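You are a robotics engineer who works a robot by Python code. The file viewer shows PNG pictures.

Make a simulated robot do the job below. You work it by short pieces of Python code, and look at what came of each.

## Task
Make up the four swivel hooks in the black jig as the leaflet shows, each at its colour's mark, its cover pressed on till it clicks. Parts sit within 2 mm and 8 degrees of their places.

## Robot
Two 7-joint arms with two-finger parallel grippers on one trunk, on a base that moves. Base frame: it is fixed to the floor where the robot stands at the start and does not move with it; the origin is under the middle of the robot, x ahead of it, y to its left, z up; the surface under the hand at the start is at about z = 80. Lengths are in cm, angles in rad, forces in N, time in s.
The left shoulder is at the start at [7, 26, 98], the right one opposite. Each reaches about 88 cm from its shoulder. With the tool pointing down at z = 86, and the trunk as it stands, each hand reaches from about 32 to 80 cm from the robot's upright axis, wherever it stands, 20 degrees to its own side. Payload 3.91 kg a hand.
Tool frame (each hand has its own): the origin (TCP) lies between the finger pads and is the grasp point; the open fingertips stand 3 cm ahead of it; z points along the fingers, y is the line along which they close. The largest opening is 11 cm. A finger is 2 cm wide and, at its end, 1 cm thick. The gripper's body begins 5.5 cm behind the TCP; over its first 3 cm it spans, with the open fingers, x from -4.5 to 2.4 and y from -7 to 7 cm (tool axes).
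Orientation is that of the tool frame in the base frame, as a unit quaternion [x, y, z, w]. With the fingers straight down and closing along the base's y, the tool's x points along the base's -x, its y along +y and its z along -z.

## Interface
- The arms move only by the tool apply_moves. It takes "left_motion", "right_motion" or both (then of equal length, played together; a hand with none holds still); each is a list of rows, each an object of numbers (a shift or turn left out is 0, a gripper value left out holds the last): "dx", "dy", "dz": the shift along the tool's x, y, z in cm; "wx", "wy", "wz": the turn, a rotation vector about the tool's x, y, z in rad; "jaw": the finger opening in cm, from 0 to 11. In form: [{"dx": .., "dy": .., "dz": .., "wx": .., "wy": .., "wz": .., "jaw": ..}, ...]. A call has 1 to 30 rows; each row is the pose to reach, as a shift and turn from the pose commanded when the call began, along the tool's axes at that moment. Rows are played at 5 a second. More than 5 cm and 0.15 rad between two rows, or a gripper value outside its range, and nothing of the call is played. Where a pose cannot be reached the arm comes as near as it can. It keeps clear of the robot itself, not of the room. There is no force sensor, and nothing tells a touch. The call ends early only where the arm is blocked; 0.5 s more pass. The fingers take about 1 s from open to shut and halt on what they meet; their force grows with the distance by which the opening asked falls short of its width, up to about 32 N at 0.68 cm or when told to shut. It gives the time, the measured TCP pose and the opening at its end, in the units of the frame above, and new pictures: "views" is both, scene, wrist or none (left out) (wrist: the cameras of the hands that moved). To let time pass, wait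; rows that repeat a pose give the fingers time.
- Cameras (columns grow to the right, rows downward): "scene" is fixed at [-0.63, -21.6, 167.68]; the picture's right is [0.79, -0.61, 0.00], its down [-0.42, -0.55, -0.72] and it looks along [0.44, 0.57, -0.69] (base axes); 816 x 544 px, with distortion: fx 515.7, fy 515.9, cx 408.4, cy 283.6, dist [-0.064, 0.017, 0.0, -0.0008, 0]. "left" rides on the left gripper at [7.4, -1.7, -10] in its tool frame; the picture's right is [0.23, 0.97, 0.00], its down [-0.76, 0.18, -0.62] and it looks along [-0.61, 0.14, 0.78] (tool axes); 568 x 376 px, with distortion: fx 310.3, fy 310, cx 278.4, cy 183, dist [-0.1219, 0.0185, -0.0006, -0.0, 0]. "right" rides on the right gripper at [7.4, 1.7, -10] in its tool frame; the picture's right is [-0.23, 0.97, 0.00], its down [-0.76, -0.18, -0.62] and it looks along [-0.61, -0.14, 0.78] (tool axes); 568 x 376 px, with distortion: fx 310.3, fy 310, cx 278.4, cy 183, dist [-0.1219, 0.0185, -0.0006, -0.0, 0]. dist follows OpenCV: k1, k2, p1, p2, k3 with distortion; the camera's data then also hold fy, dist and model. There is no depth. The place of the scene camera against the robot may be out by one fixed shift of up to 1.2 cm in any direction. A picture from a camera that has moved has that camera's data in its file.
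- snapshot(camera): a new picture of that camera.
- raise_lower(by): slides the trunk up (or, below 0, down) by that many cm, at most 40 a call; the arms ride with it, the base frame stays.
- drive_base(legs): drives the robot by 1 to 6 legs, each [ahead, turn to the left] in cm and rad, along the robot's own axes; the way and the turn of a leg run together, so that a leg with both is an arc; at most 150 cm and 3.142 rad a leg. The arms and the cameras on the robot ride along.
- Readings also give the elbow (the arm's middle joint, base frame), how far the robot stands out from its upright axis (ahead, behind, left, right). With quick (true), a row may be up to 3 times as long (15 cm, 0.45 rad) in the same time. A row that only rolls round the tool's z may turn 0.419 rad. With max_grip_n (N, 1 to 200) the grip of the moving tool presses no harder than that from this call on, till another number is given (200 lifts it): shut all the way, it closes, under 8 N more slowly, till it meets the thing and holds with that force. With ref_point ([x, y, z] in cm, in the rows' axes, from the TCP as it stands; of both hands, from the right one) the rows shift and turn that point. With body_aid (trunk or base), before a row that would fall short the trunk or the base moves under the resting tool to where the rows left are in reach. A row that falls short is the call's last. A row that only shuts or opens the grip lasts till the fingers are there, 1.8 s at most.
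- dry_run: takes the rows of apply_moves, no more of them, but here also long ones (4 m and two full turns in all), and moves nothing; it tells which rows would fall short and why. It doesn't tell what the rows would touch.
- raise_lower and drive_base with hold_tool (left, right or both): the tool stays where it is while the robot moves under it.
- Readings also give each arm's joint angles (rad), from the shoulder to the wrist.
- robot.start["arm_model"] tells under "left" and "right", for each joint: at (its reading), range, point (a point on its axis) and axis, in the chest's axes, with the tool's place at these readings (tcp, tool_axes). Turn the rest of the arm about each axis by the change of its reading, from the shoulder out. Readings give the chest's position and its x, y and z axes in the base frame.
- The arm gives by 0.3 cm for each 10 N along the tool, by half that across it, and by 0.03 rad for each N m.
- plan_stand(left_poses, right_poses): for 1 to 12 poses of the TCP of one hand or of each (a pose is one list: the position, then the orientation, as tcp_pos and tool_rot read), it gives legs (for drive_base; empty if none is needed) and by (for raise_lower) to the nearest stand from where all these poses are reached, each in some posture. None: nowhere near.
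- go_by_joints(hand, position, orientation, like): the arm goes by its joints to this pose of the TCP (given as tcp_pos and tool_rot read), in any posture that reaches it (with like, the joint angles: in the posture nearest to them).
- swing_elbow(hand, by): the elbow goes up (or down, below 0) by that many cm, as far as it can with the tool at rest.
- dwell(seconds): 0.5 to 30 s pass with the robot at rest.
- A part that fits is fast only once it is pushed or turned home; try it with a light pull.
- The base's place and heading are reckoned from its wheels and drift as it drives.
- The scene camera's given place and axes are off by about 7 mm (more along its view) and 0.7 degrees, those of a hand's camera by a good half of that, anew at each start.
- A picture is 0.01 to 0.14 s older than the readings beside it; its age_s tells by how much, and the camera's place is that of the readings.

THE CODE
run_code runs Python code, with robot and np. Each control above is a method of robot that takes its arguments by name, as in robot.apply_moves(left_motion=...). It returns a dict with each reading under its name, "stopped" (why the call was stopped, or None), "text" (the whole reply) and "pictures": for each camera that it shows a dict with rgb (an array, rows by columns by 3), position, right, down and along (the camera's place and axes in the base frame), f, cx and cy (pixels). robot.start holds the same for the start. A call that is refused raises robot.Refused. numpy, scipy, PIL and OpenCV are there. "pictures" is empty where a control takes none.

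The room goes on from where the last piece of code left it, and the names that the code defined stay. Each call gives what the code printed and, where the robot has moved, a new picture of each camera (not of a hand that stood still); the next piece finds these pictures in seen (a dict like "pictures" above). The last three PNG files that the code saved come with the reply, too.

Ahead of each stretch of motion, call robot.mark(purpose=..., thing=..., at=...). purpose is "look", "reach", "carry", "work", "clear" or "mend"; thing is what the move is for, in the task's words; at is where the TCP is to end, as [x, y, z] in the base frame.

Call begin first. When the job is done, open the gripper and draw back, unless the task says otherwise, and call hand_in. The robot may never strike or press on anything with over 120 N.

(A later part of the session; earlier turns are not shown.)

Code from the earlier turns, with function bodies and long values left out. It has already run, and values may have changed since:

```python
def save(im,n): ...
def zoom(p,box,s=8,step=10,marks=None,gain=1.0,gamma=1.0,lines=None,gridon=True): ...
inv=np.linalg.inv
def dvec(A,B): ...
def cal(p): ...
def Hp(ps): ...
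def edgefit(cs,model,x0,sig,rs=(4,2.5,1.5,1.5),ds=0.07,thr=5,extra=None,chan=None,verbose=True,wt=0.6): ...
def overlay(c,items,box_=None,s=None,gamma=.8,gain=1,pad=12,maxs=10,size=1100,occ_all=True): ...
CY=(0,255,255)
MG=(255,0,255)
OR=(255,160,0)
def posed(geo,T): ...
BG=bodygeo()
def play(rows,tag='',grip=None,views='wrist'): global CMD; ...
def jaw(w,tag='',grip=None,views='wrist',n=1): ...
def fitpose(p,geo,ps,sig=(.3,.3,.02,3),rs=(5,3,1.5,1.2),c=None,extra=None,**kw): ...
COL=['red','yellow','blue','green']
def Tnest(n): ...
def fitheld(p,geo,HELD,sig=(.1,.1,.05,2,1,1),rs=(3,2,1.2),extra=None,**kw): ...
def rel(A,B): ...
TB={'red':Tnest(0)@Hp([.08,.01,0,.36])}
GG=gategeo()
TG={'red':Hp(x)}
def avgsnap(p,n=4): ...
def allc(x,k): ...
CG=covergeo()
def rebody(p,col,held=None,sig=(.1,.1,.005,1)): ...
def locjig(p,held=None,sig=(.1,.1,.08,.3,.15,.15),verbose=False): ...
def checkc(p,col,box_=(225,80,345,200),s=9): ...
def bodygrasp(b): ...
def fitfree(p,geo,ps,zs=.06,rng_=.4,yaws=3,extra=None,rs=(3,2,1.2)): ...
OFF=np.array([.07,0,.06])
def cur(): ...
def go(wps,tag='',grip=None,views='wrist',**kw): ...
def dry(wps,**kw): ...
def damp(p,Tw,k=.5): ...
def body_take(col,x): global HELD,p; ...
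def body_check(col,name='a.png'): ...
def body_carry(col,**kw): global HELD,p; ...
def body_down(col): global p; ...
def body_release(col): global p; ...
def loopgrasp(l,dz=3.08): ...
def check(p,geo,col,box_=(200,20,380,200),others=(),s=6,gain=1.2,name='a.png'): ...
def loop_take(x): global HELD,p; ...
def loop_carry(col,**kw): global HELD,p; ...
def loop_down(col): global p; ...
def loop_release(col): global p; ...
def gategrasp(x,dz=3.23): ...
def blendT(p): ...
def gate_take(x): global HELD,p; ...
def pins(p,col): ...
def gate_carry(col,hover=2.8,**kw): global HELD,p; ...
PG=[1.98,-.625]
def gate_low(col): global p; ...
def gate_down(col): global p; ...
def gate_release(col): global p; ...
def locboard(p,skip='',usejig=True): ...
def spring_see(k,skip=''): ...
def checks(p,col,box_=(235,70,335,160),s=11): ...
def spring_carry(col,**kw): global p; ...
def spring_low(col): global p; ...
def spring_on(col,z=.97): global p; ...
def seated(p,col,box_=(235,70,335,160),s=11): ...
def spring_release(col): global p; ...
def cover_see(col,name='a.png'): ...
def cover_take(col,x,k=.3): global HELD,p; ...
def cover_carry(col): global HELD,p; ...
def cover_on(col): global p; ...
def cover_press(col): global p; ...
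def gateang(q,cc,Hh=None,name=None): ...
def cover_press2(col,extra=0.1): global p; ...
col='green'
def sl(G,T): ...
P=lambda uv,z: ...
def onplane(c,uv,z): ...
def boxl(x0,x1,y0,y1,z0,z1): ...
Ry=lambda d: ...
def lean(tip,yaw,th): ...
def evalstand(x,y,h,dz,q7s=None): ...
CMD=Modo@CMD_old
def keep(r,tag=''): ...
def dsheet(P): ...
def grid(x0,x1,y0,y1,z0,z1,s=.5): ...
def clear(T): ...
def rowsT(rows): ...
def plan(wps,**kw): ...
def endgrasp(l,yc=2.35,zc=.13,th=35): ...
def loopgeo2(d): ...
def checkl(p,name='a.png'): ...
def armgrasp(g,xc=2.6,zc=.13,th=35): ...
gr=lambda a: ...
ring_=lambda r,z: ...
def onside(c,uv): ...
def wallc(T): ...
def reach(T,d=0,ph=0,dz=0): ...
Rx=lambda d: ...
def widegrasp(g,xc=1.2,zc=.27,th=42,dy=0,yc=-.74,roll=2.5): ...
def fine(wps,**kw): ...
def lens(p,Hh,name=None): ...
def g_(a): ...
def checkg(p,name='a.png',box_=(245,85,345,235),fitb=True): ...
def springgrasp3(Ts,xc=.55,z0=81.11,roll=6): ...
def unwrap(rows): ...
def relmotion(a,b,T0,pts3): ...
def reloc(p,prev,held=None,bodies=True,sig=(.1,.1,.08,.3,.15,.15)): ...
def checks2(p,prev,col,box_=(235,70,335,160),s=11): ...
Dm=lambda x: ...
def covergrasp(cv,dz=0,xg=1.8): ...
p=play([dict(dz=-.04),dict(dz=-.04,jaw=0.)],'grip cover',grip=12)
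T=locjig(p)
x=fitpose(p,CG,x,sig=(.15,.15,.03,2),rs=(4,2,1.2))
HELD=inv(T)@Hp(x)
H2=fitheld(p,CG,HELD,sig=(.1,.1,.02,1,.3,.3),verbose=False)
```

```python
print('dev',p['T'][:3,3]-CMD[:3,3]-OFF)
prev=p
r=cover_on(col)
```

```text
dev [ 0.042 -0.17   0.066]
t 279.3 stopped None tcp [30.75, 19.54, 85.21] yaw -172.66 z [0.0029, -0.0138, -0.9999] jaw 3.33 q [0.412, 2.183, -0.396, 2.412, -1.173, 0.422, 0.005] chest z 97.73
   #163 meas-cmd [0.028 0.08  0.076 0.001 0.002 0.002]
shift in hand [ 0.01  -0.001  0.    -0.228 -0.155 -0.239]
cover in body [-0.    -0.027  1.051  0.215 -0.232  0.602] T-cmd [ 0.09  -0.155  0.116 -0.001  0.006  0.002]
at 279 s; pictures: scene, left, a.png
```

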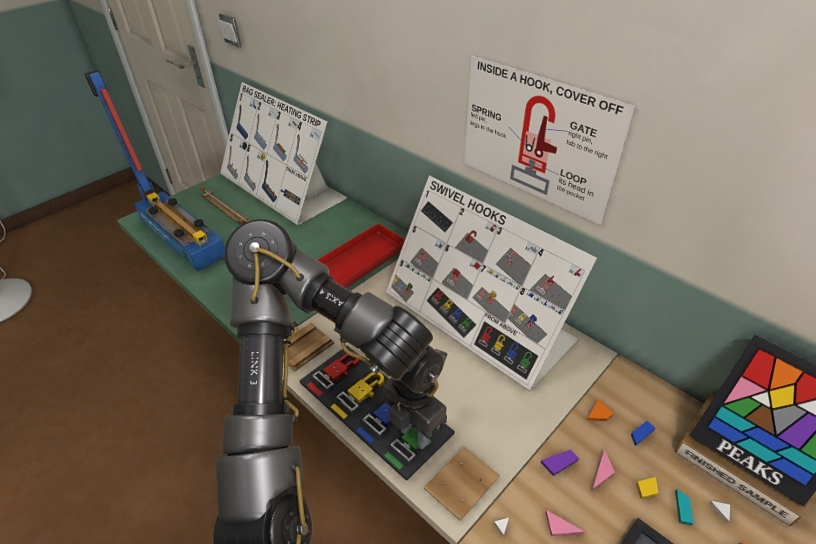

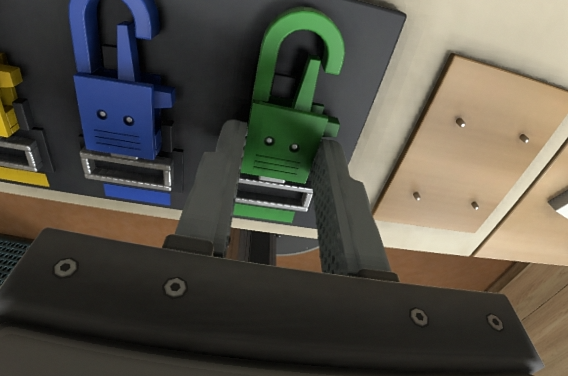

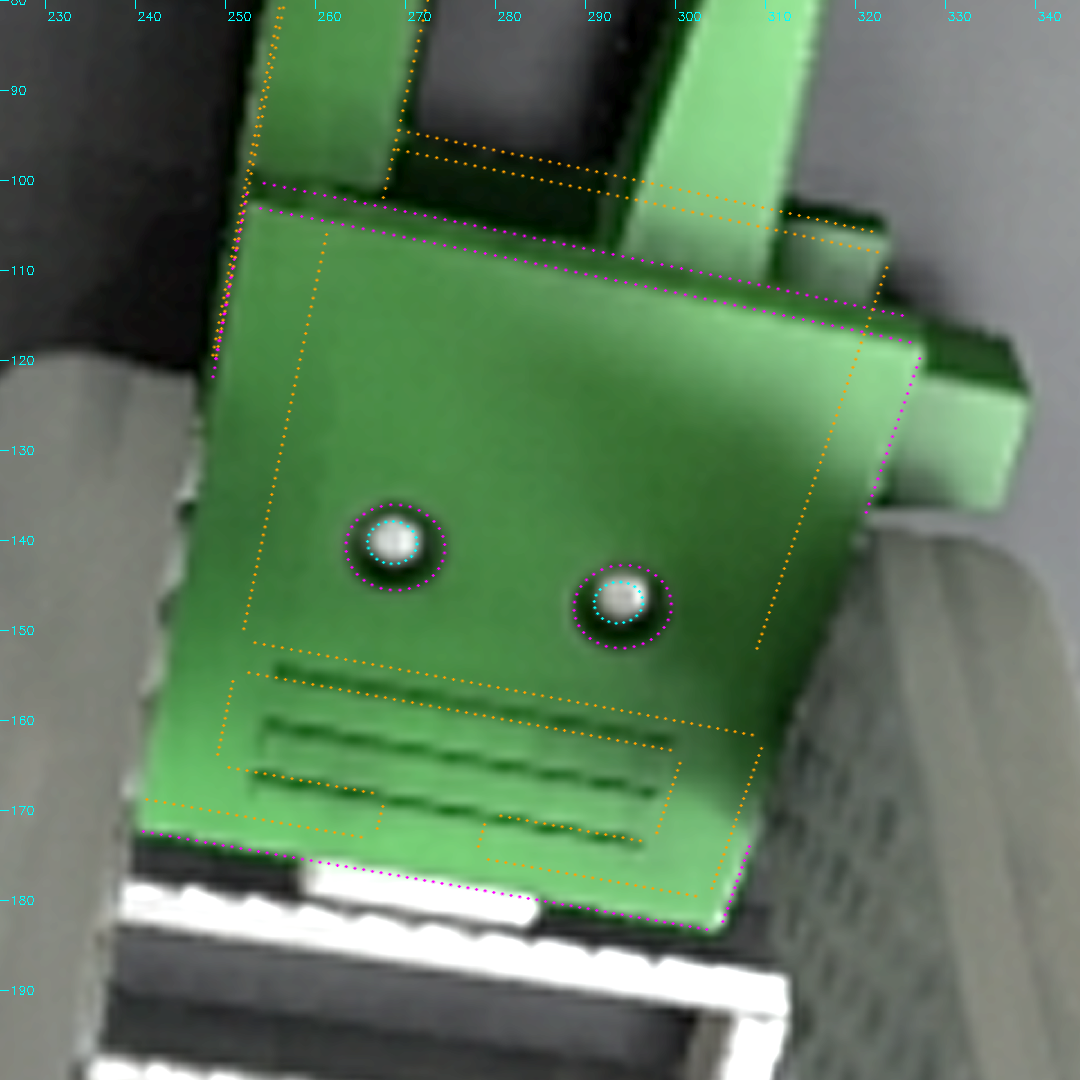

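```python
r=cover_press2(col,extra=0.08)
```

```text
t 280.6 stopped None tcp [30.7, 19.37, 85.13] yaw -172.66 z [0.0109, -0.0133, -0.9999] jaw 3.29 q [0.41, 2.178, -0.4, 2.414, -1.173, 0.408, 0.009] chest z 97.7
   #164 meas-cmd [-0.026 -0.076  0.926  0.001 -0.006  0.002]
cover in body [-0.012 -0.055  0.952  0.378 -0.234  0.218] T-cmd [ 0.057 -0.169  0.959  0.    -0.     0.005]
t 281.5 stopped None tcp [30.7, 19.48, 85.4] yaw -172.78 z [-0.003, -0.0162, -0.9999] jaw 3.29 q [0.415, 2.185, -0.398, 2.407, -1.175, 0.431, -0.002] chest z 97.78
   #165 meas-cmd [-0.021  0.017  0.096 -0.001  0.008  0.   ]
cover in body [ 0.007  0.03   1.16   0.141 -0.297  0.938] T-cmd [ 0.109 -0.097  0.045 -0.003  0.012  0.   ]
hook [-0.051 -0.077]; holes [-0.04  0.09]; loop [ 1.069 -0.917]; jig [ 0.17  -1.963];
at 281 s; pictures: scene, a.png, b.png
```

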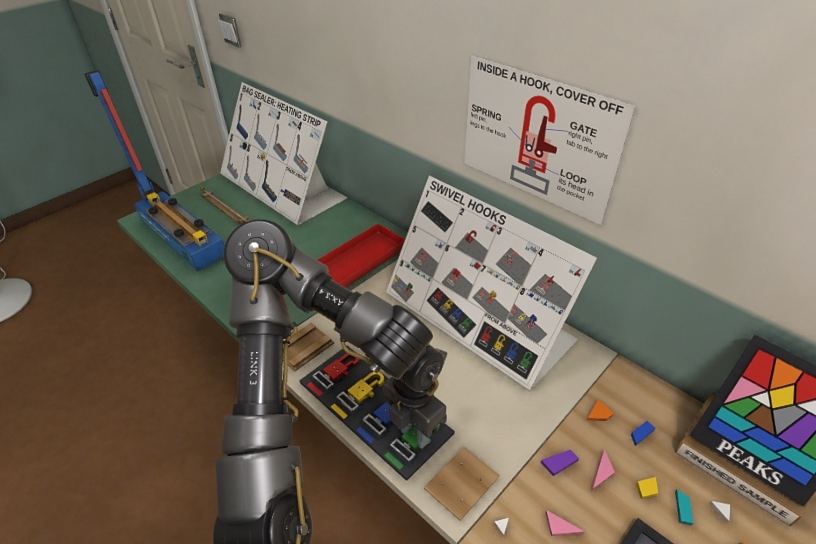

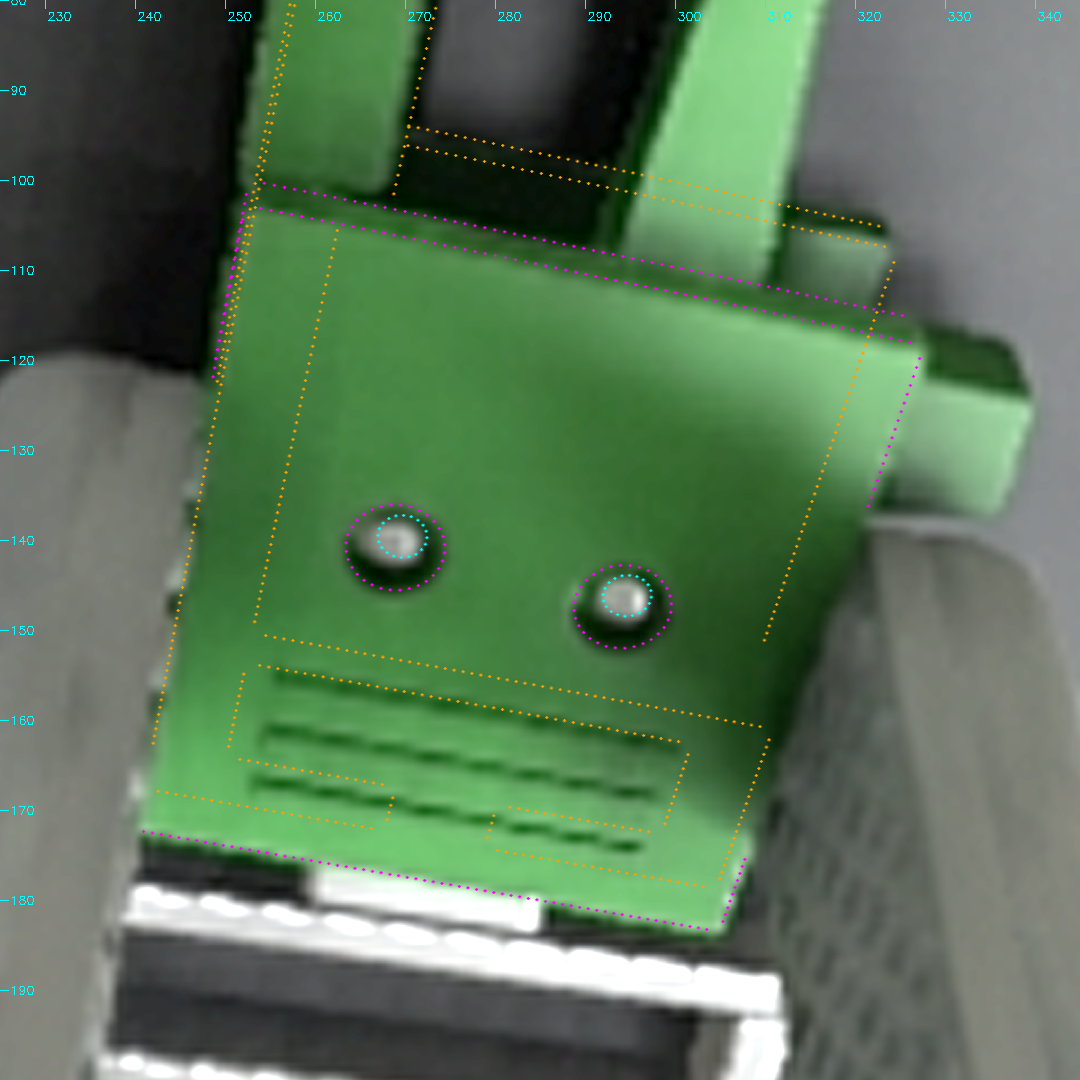

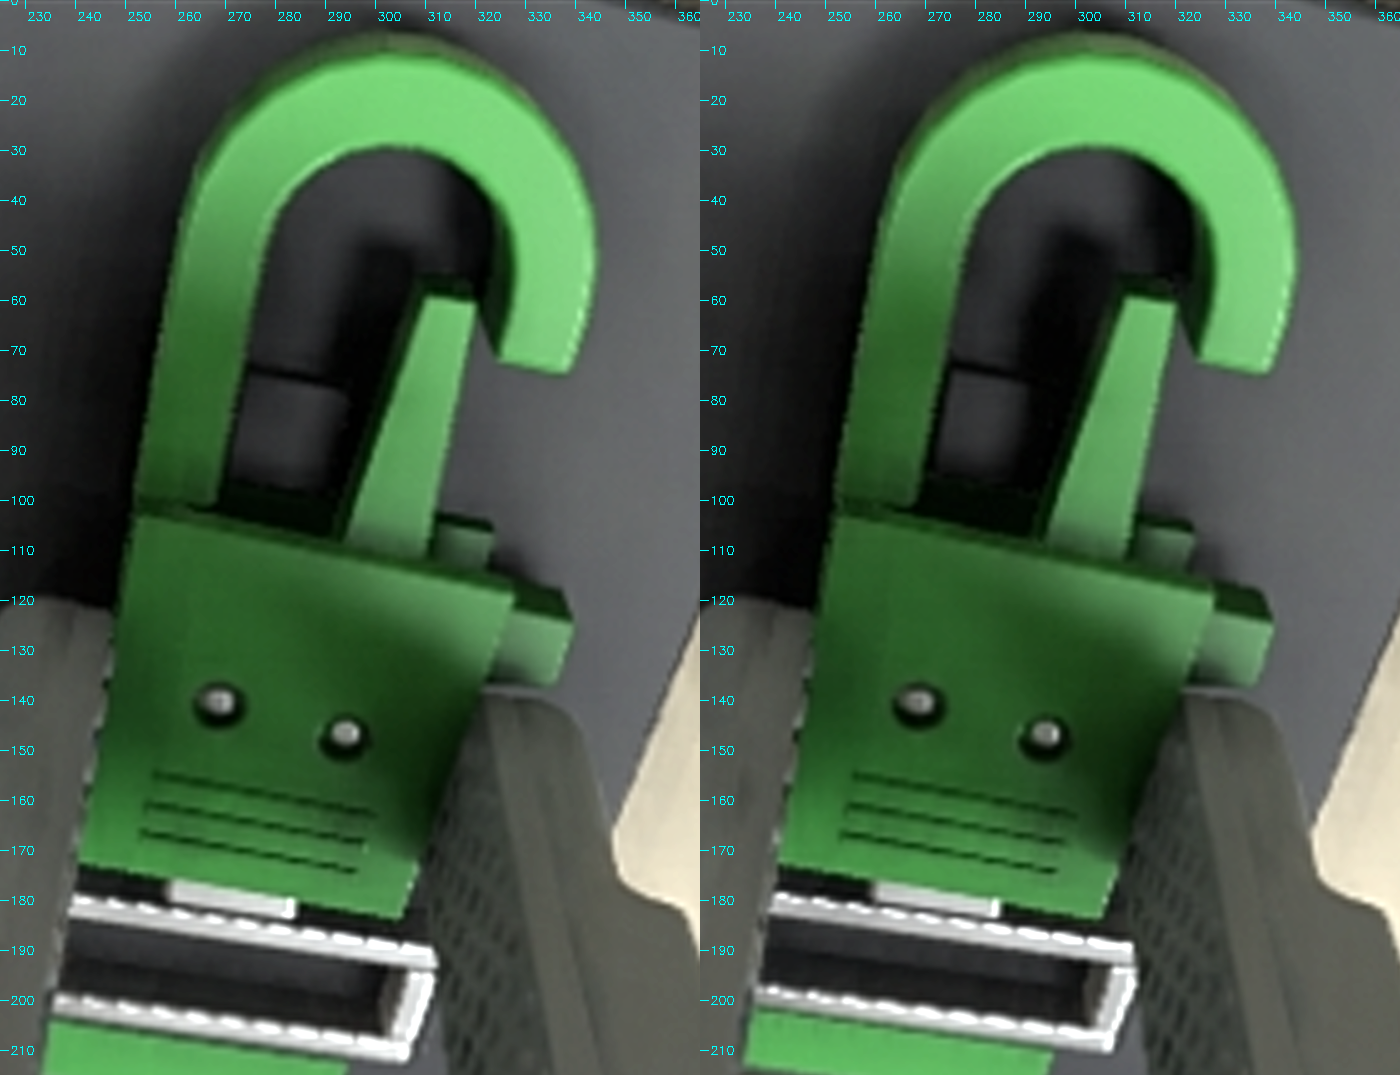

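```python
play([dict(dz=.15),dict(dz=.27)],'set down',views='none')
robot.mark(purpose='clear',thing='green cover',at=cur()[0].tolist())
p=jaw(4.4,'release'); avgsnap(p,2)
T=locjig(p); print('T-cmd',dvec(T,CMD))
rebody(p,col,(CG,inv(T)@TB[col]@Hp([0,0,1.05,0])),sig=(.1,.1,.005,1))
xc=fitpose(p,CG,rel(np.eye(4),TB[col]@Hp([0,0,1.05,0]))[:4],sig=(.1,.1,.1,2),rs=(3,2,1.2))
print('cover in body',rel(TB[col],Hp(xc)))
print(gateang(p,'green'))
save(overlay(cal(p),[(*posed(CG,Hp(xc)),MG),(*posed(BG,TB[col]),OR)],box_=(215,0,365,225),s=6,gain=1.4,occ_all=True),'a.png')
```

```text
t 282.1 stopped None tcp [30.83, 19.49, 85.25] yaw -172.78 z [-0.0029, -0.0182, -0.9998] jaw 3.29 q [0.412, 2.18, -0.4, 2.407, -1.175, 0.428, -0.003] chest z 97.8
t 282.8 stopped None tcp [30.87, 19.55, 85.06] yaw -172.66 z [0.0034, -0.0218, -0.9998] jaw 4.39 q [0.422, 2.178, -0.41, 2.407, -1.173, 0.419, -0.005] chest z 97.8
   #166 meas-cmd [ 0.148  0.091  0.026 -0.007  0.001  0.002]
T-cmd [ 0.285 -0.059  0.061 -0.007  0.006  0.001]
body in nest [ 0.131  0.091 -0.005  0.011  0.     0.   ]
fit [29.178 19.067 82.219  7.713] sd [0.011 0.006 0.018 0.144] n [317] rms 0.21
cover in body [-0.027  0.011  1.082 -1.158  0.     0.   ]
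[[ 0.044 -0.086 -0.815]
 [-0.001 -0.027  0.906]
 [-0.001 -0.028  0.925]]
at 283 s; pictures: scene, left, a.png
```

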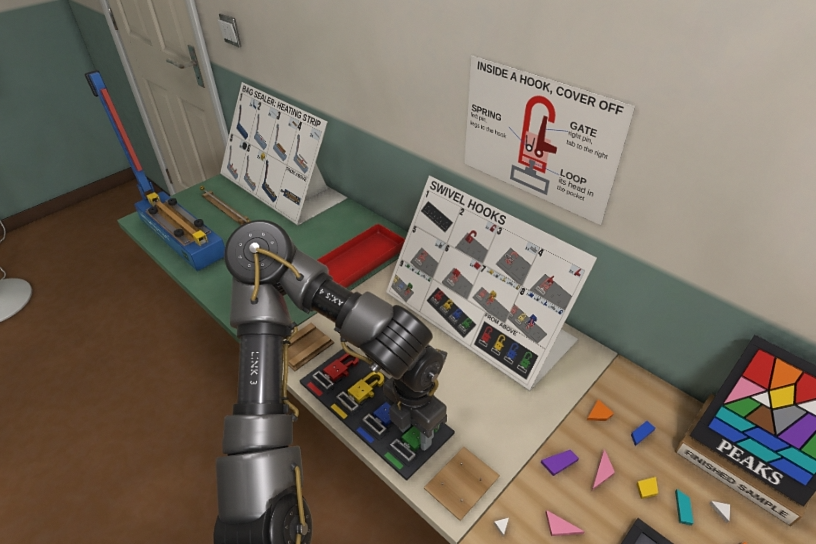

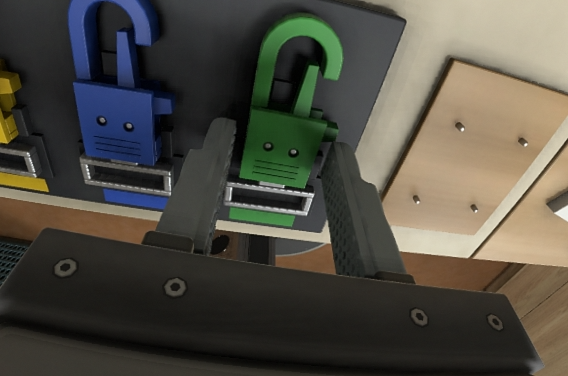

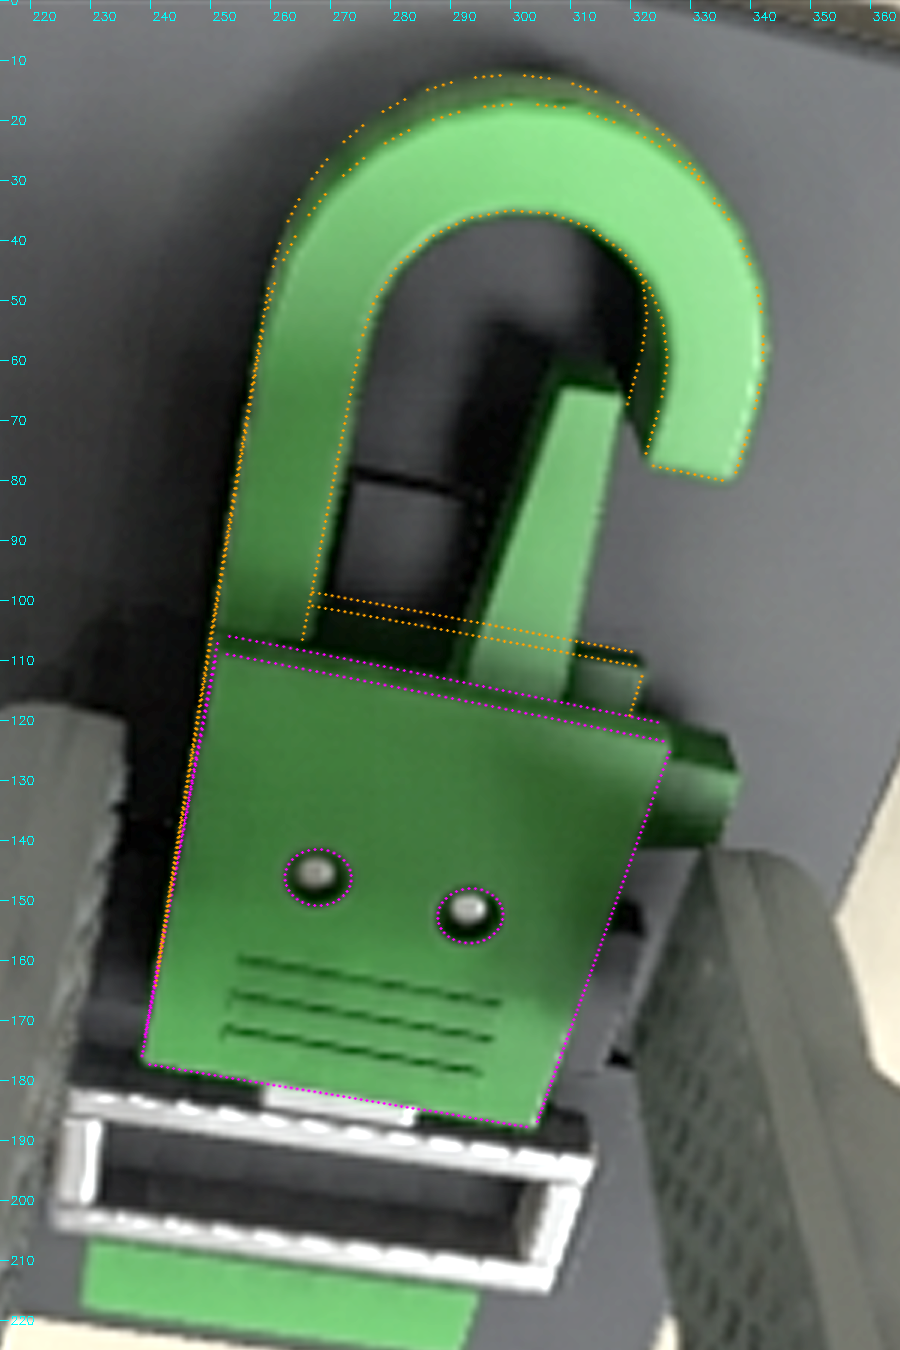

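```python
p0_,R0_=cur(); print(p0_)
wps=[(p0_+[0,0,4.],R0_),(p0_+[0.5,7,15.],R0_)]
```

```text
[30.882 19.449 85.094]
at 283 s; pictures: none, as the robot has not moved
```

```python
rows=plan(wps,v=3.5,rnd=1.5)
```

```text
6 rows; least clearance {'housing': 24.9, 'upper': 25.6, 'cam': 20.5, 'wrist': 26.6, 'fing': 23.2} end {'housing': 30.1, 'upper': 30.8, 'cam': 25.7, 'wrist': 31.8, 'fing': 26.9}
every row is in reach
at 283 s; pictures: scene
```

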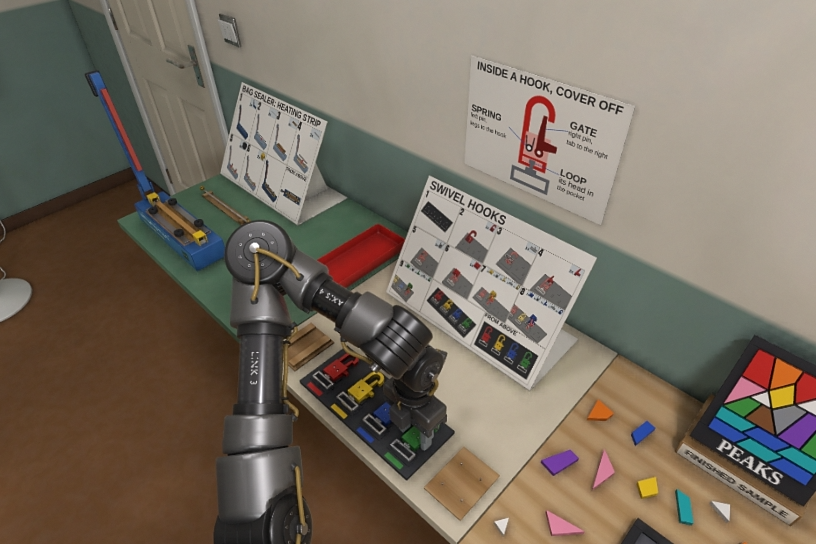

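```python
wps=[(p0_+[0,0,4.],R0_),(p0_+[3.,9,15.],R0_)]
robot.mark(purpose='clear',thing='green cover',at=wps[-1][0].tolist())
p=go(wps,'draw back',v=3.5,rnd=1.5,jaw=8.,jfrac=(.4,1)); avgsnap(p,3)
T=locjig(p); print('T-cmd',dvec(T,CMD))
save(zoom(p,(130,0,450,170),5,gain=1.2),'a.png')
```

```text
t 284.5 stopped None tcp [33.84, 28.4, 100.0] yaw -172.66 z [0.0037, -0.0258, -0.9997] jaw 7.97 q [0.445, 2.498, -0.476, 1.957, -1.332, 0.815, -0.621] chest z 97.88
   #167 meas-cmd [ 0.118 -0.059 -0.034 -0.011  0.001  0.002]
T-cmd [ 0.215 -0.333  0.044 -0.001  0.002 -0.002]
at 285 s; pictures: scene, left, a.png
```

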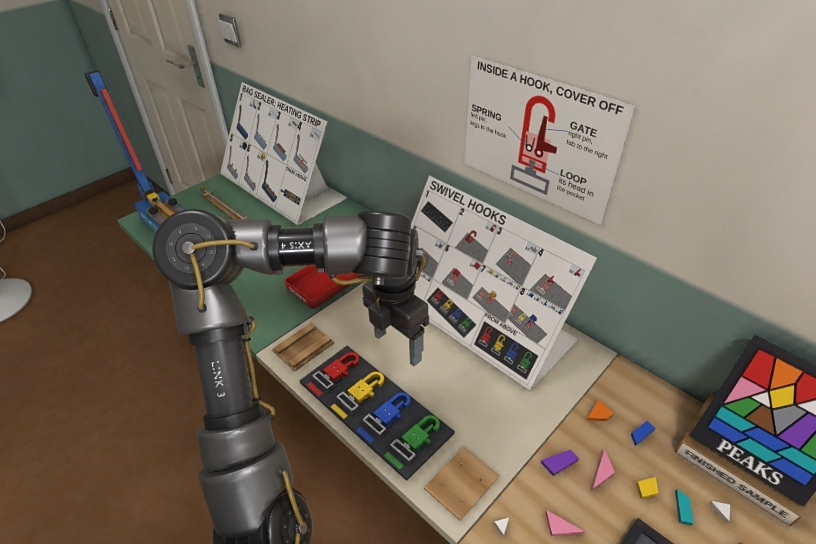

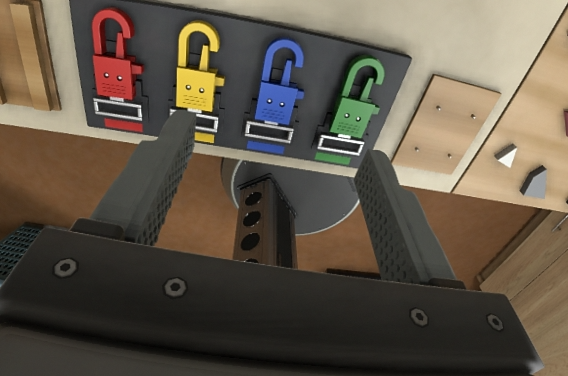

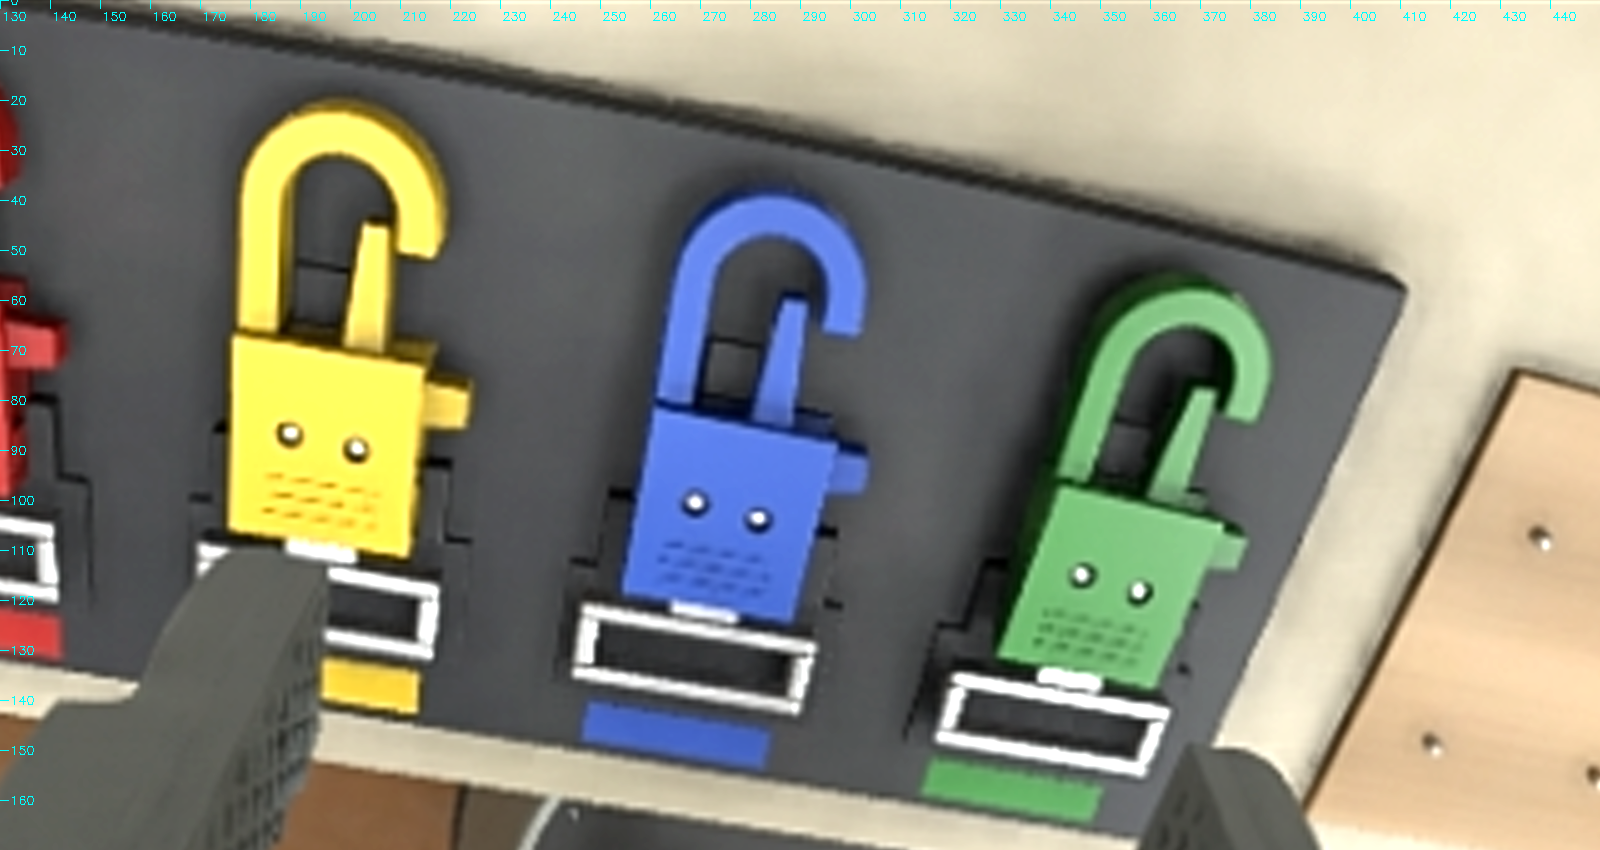

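```python
items=[]
for i,cc in enumerate(COL):
    Tn=Tnest(i)
    ex=[(CG[1],Tn@Hp([0,0,1.05,0])),(GG[1],Tn@Hp([PG[0],PG[1],.25,0]))]
    xb=fitpose(p,BG,rel(np.eye(4),Tn)[:4],sig=(.2,.2,.005,2),rs=(3,2,1.2),extra=ex,verbose=False)
    Tb=Hp(xb)
    xc=fitpose(p,CG,rel(np.eye(4),Tb@Hp([0,0,1.05,0]))[:4],sig=(.2,.2,.005,2),rs=(3,2,1.2),verbose=False)
    c=cal(p)
    xg=edgefit([c],lambda x,k:posed(GG,Tb@Hp([PG[0]+x[0],PG[1]+x[1],.25,x[2]])),[0,0,1.],(.04,.04,6),rs=(2,1.5,1.2),extra=lambda k:[(BG[1],Tb),(CG[1],Hp(xc))],verbose=False)
    print(cc,'body in nest',rel(Tn,Tb)[:4],'cover in body',rel(Tb,Hp(xc))[:4],'gate',xg)
    items+=[(*posed(BG,Tb),OR),(*posed(CG,Hp(xc)),MG),(*posed(GG,Tb@Hp([PG[0]+xg[0],PG[1]+xg[1],.25,xg[2]])),CY)]
save(overlay(cal(p),items,box_=(75,0,395,175),s=5,gain=1.2,occ_all=True),'a.png')
s=robot.snapshot(camera='scene')['pictures']['scene']
im=s['rgb']
from PIL import Image
Image.fromarray(im[290:500,280:560]).resize((1400,1050),Image.LANCZOS).save('b.png')
s0=robot.start['pictures']['scene']
Image.fromarray(np.vstack([s0['rgb'],im])).save('c.png')
```

```text
red body in nest [ 0.054  0.025 -0.001 -0.623] cover in body [-0.052  0.024  1.05   0.177] gate [-0.039  0.051 -2.205]
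yellow body in nest [ 0.098  0.125 -0.001 -1.364] cover in body [-0.034 -0.112  1.05   1.04 ] gate [-0.004 -0.013  0.185]
blue body in nest [ 0.092  0.008 -0.     0.403] cover in body [-0.038  0.045  1.049 -1.04 ] gate [0.013 0.034 1.857]
green body in nest [ 0.085 -0.049 -0.     0.721] cover in body [-0.025  0.106  1.049 -2.482] gate [ 0.02   0.064 -0.177]
at 285 s; pictures: a.png, b.png, c.png
```

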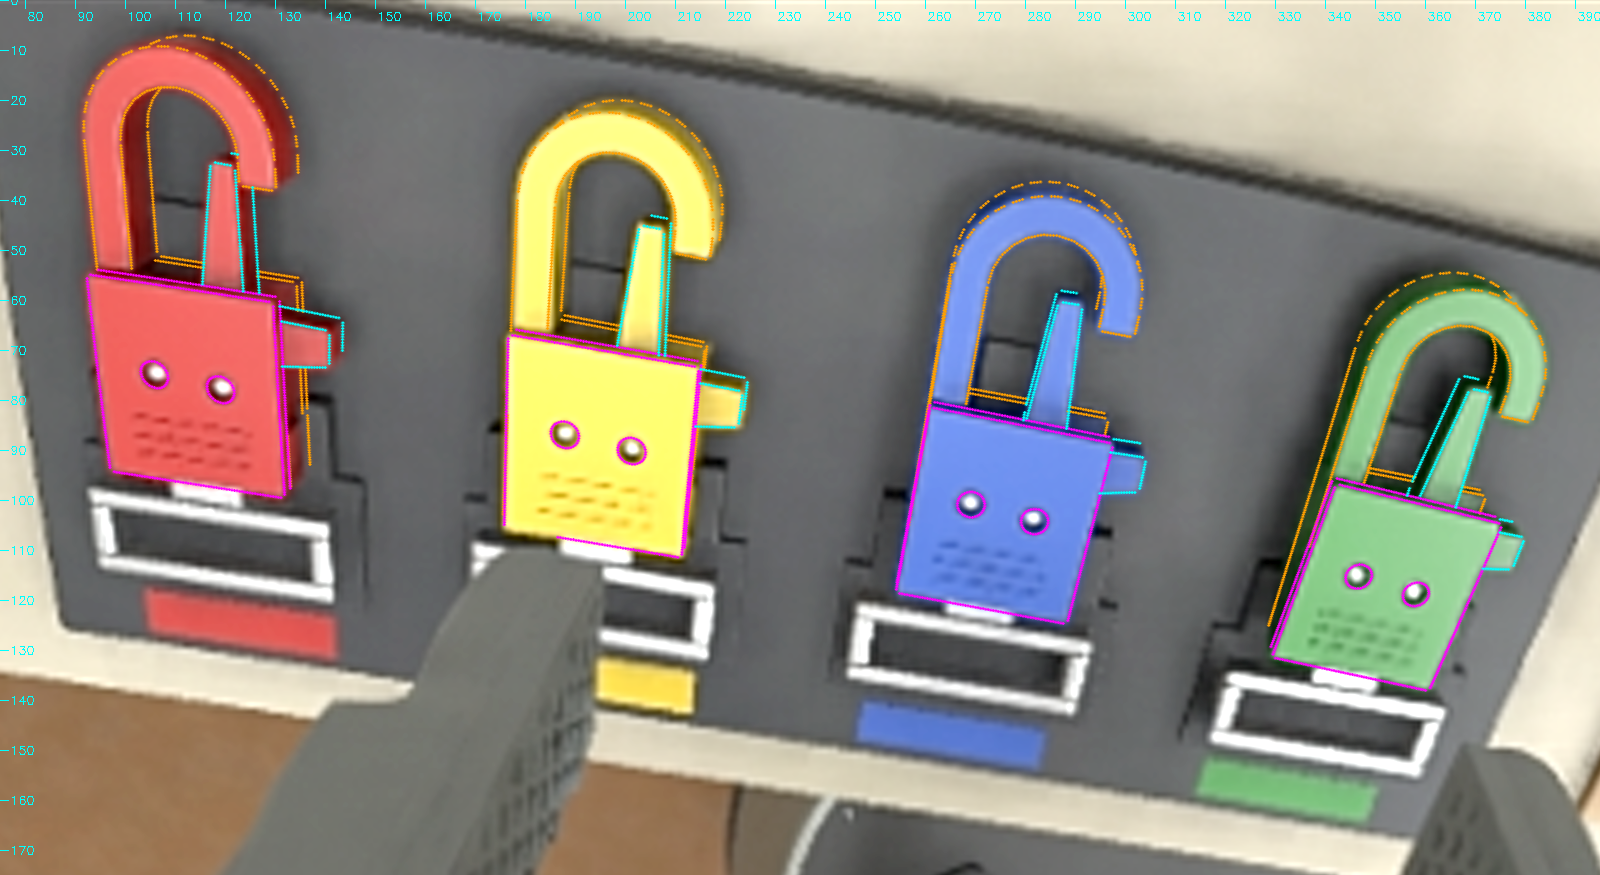

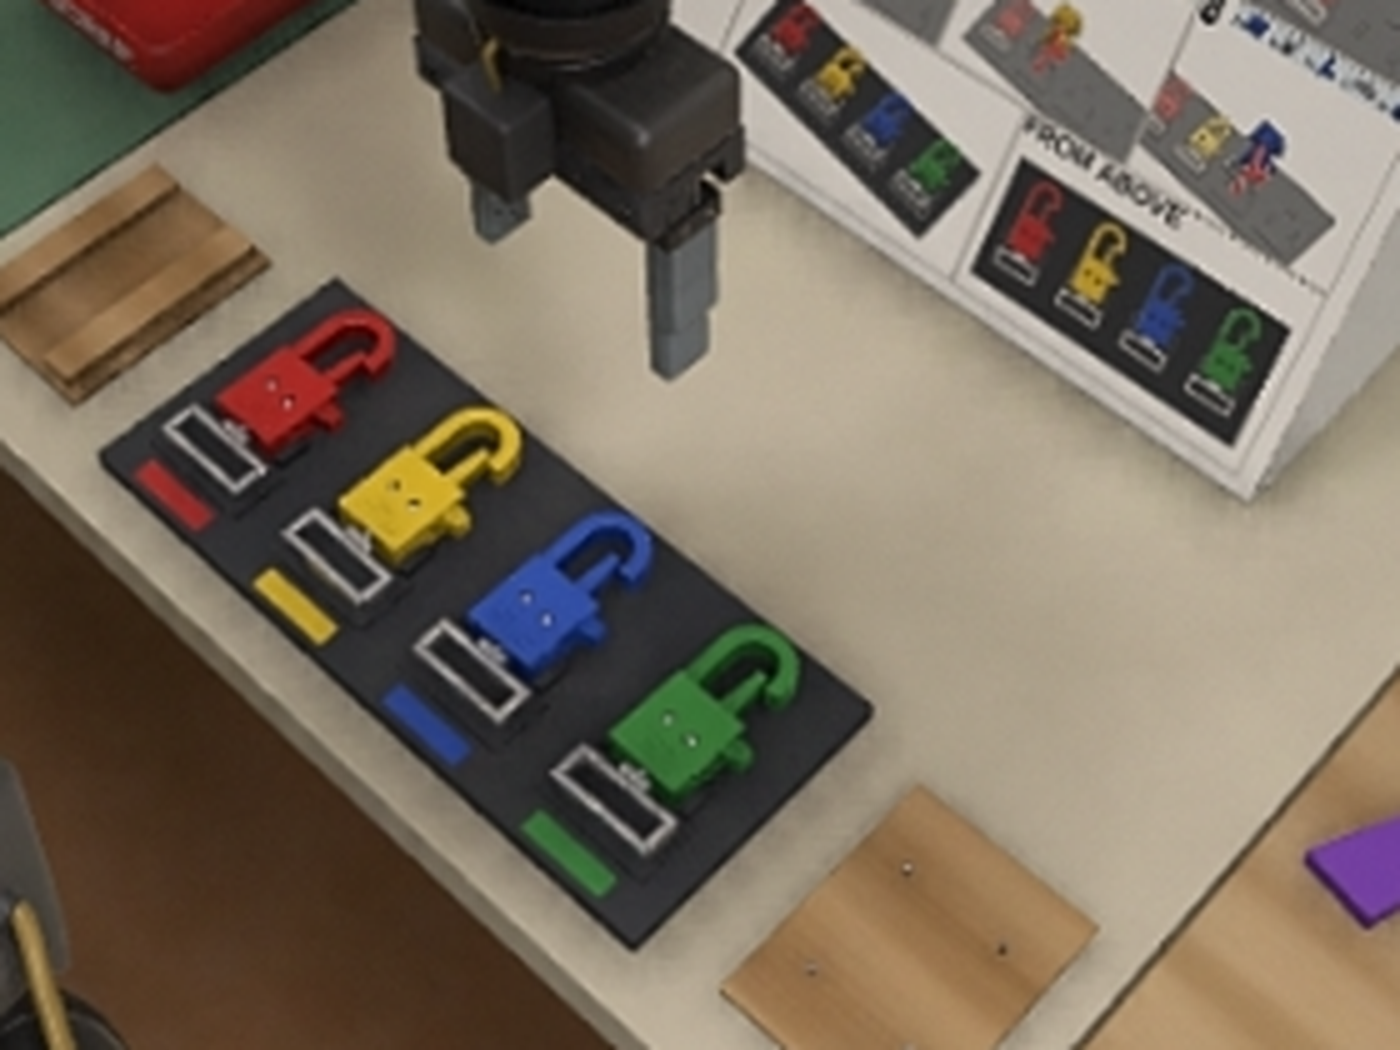

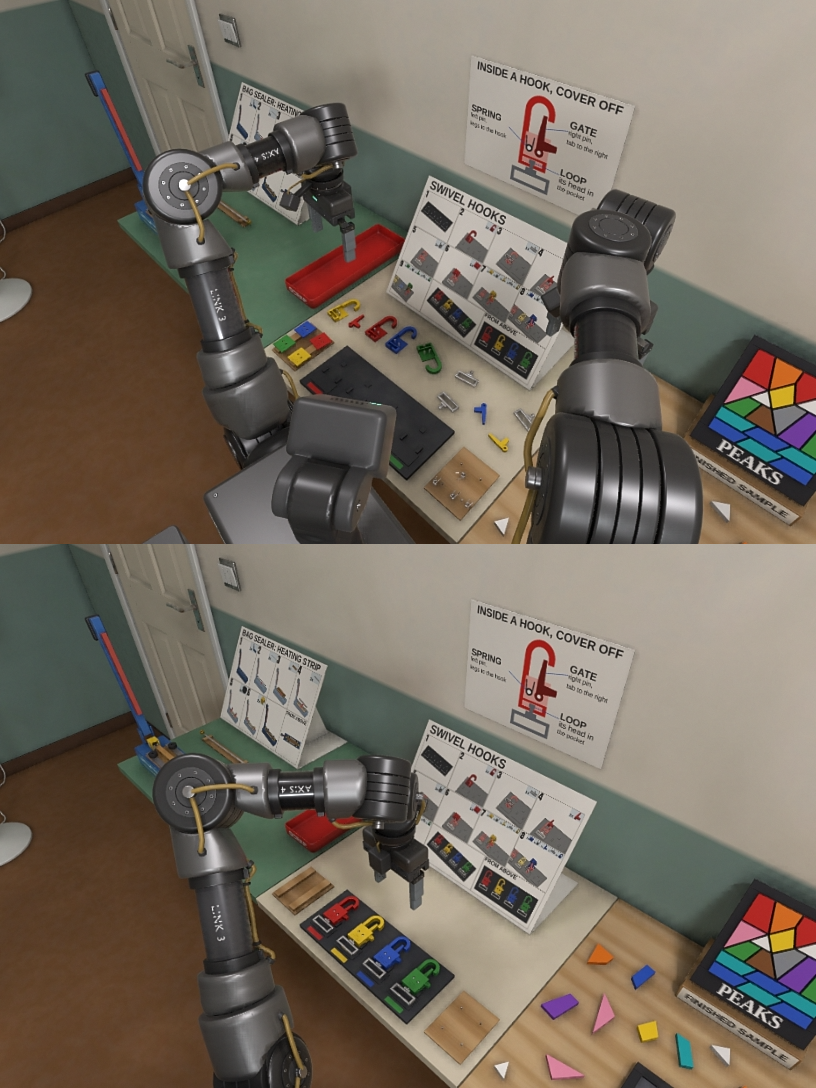

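Request:
hand_in()

```text
Handed in.
```

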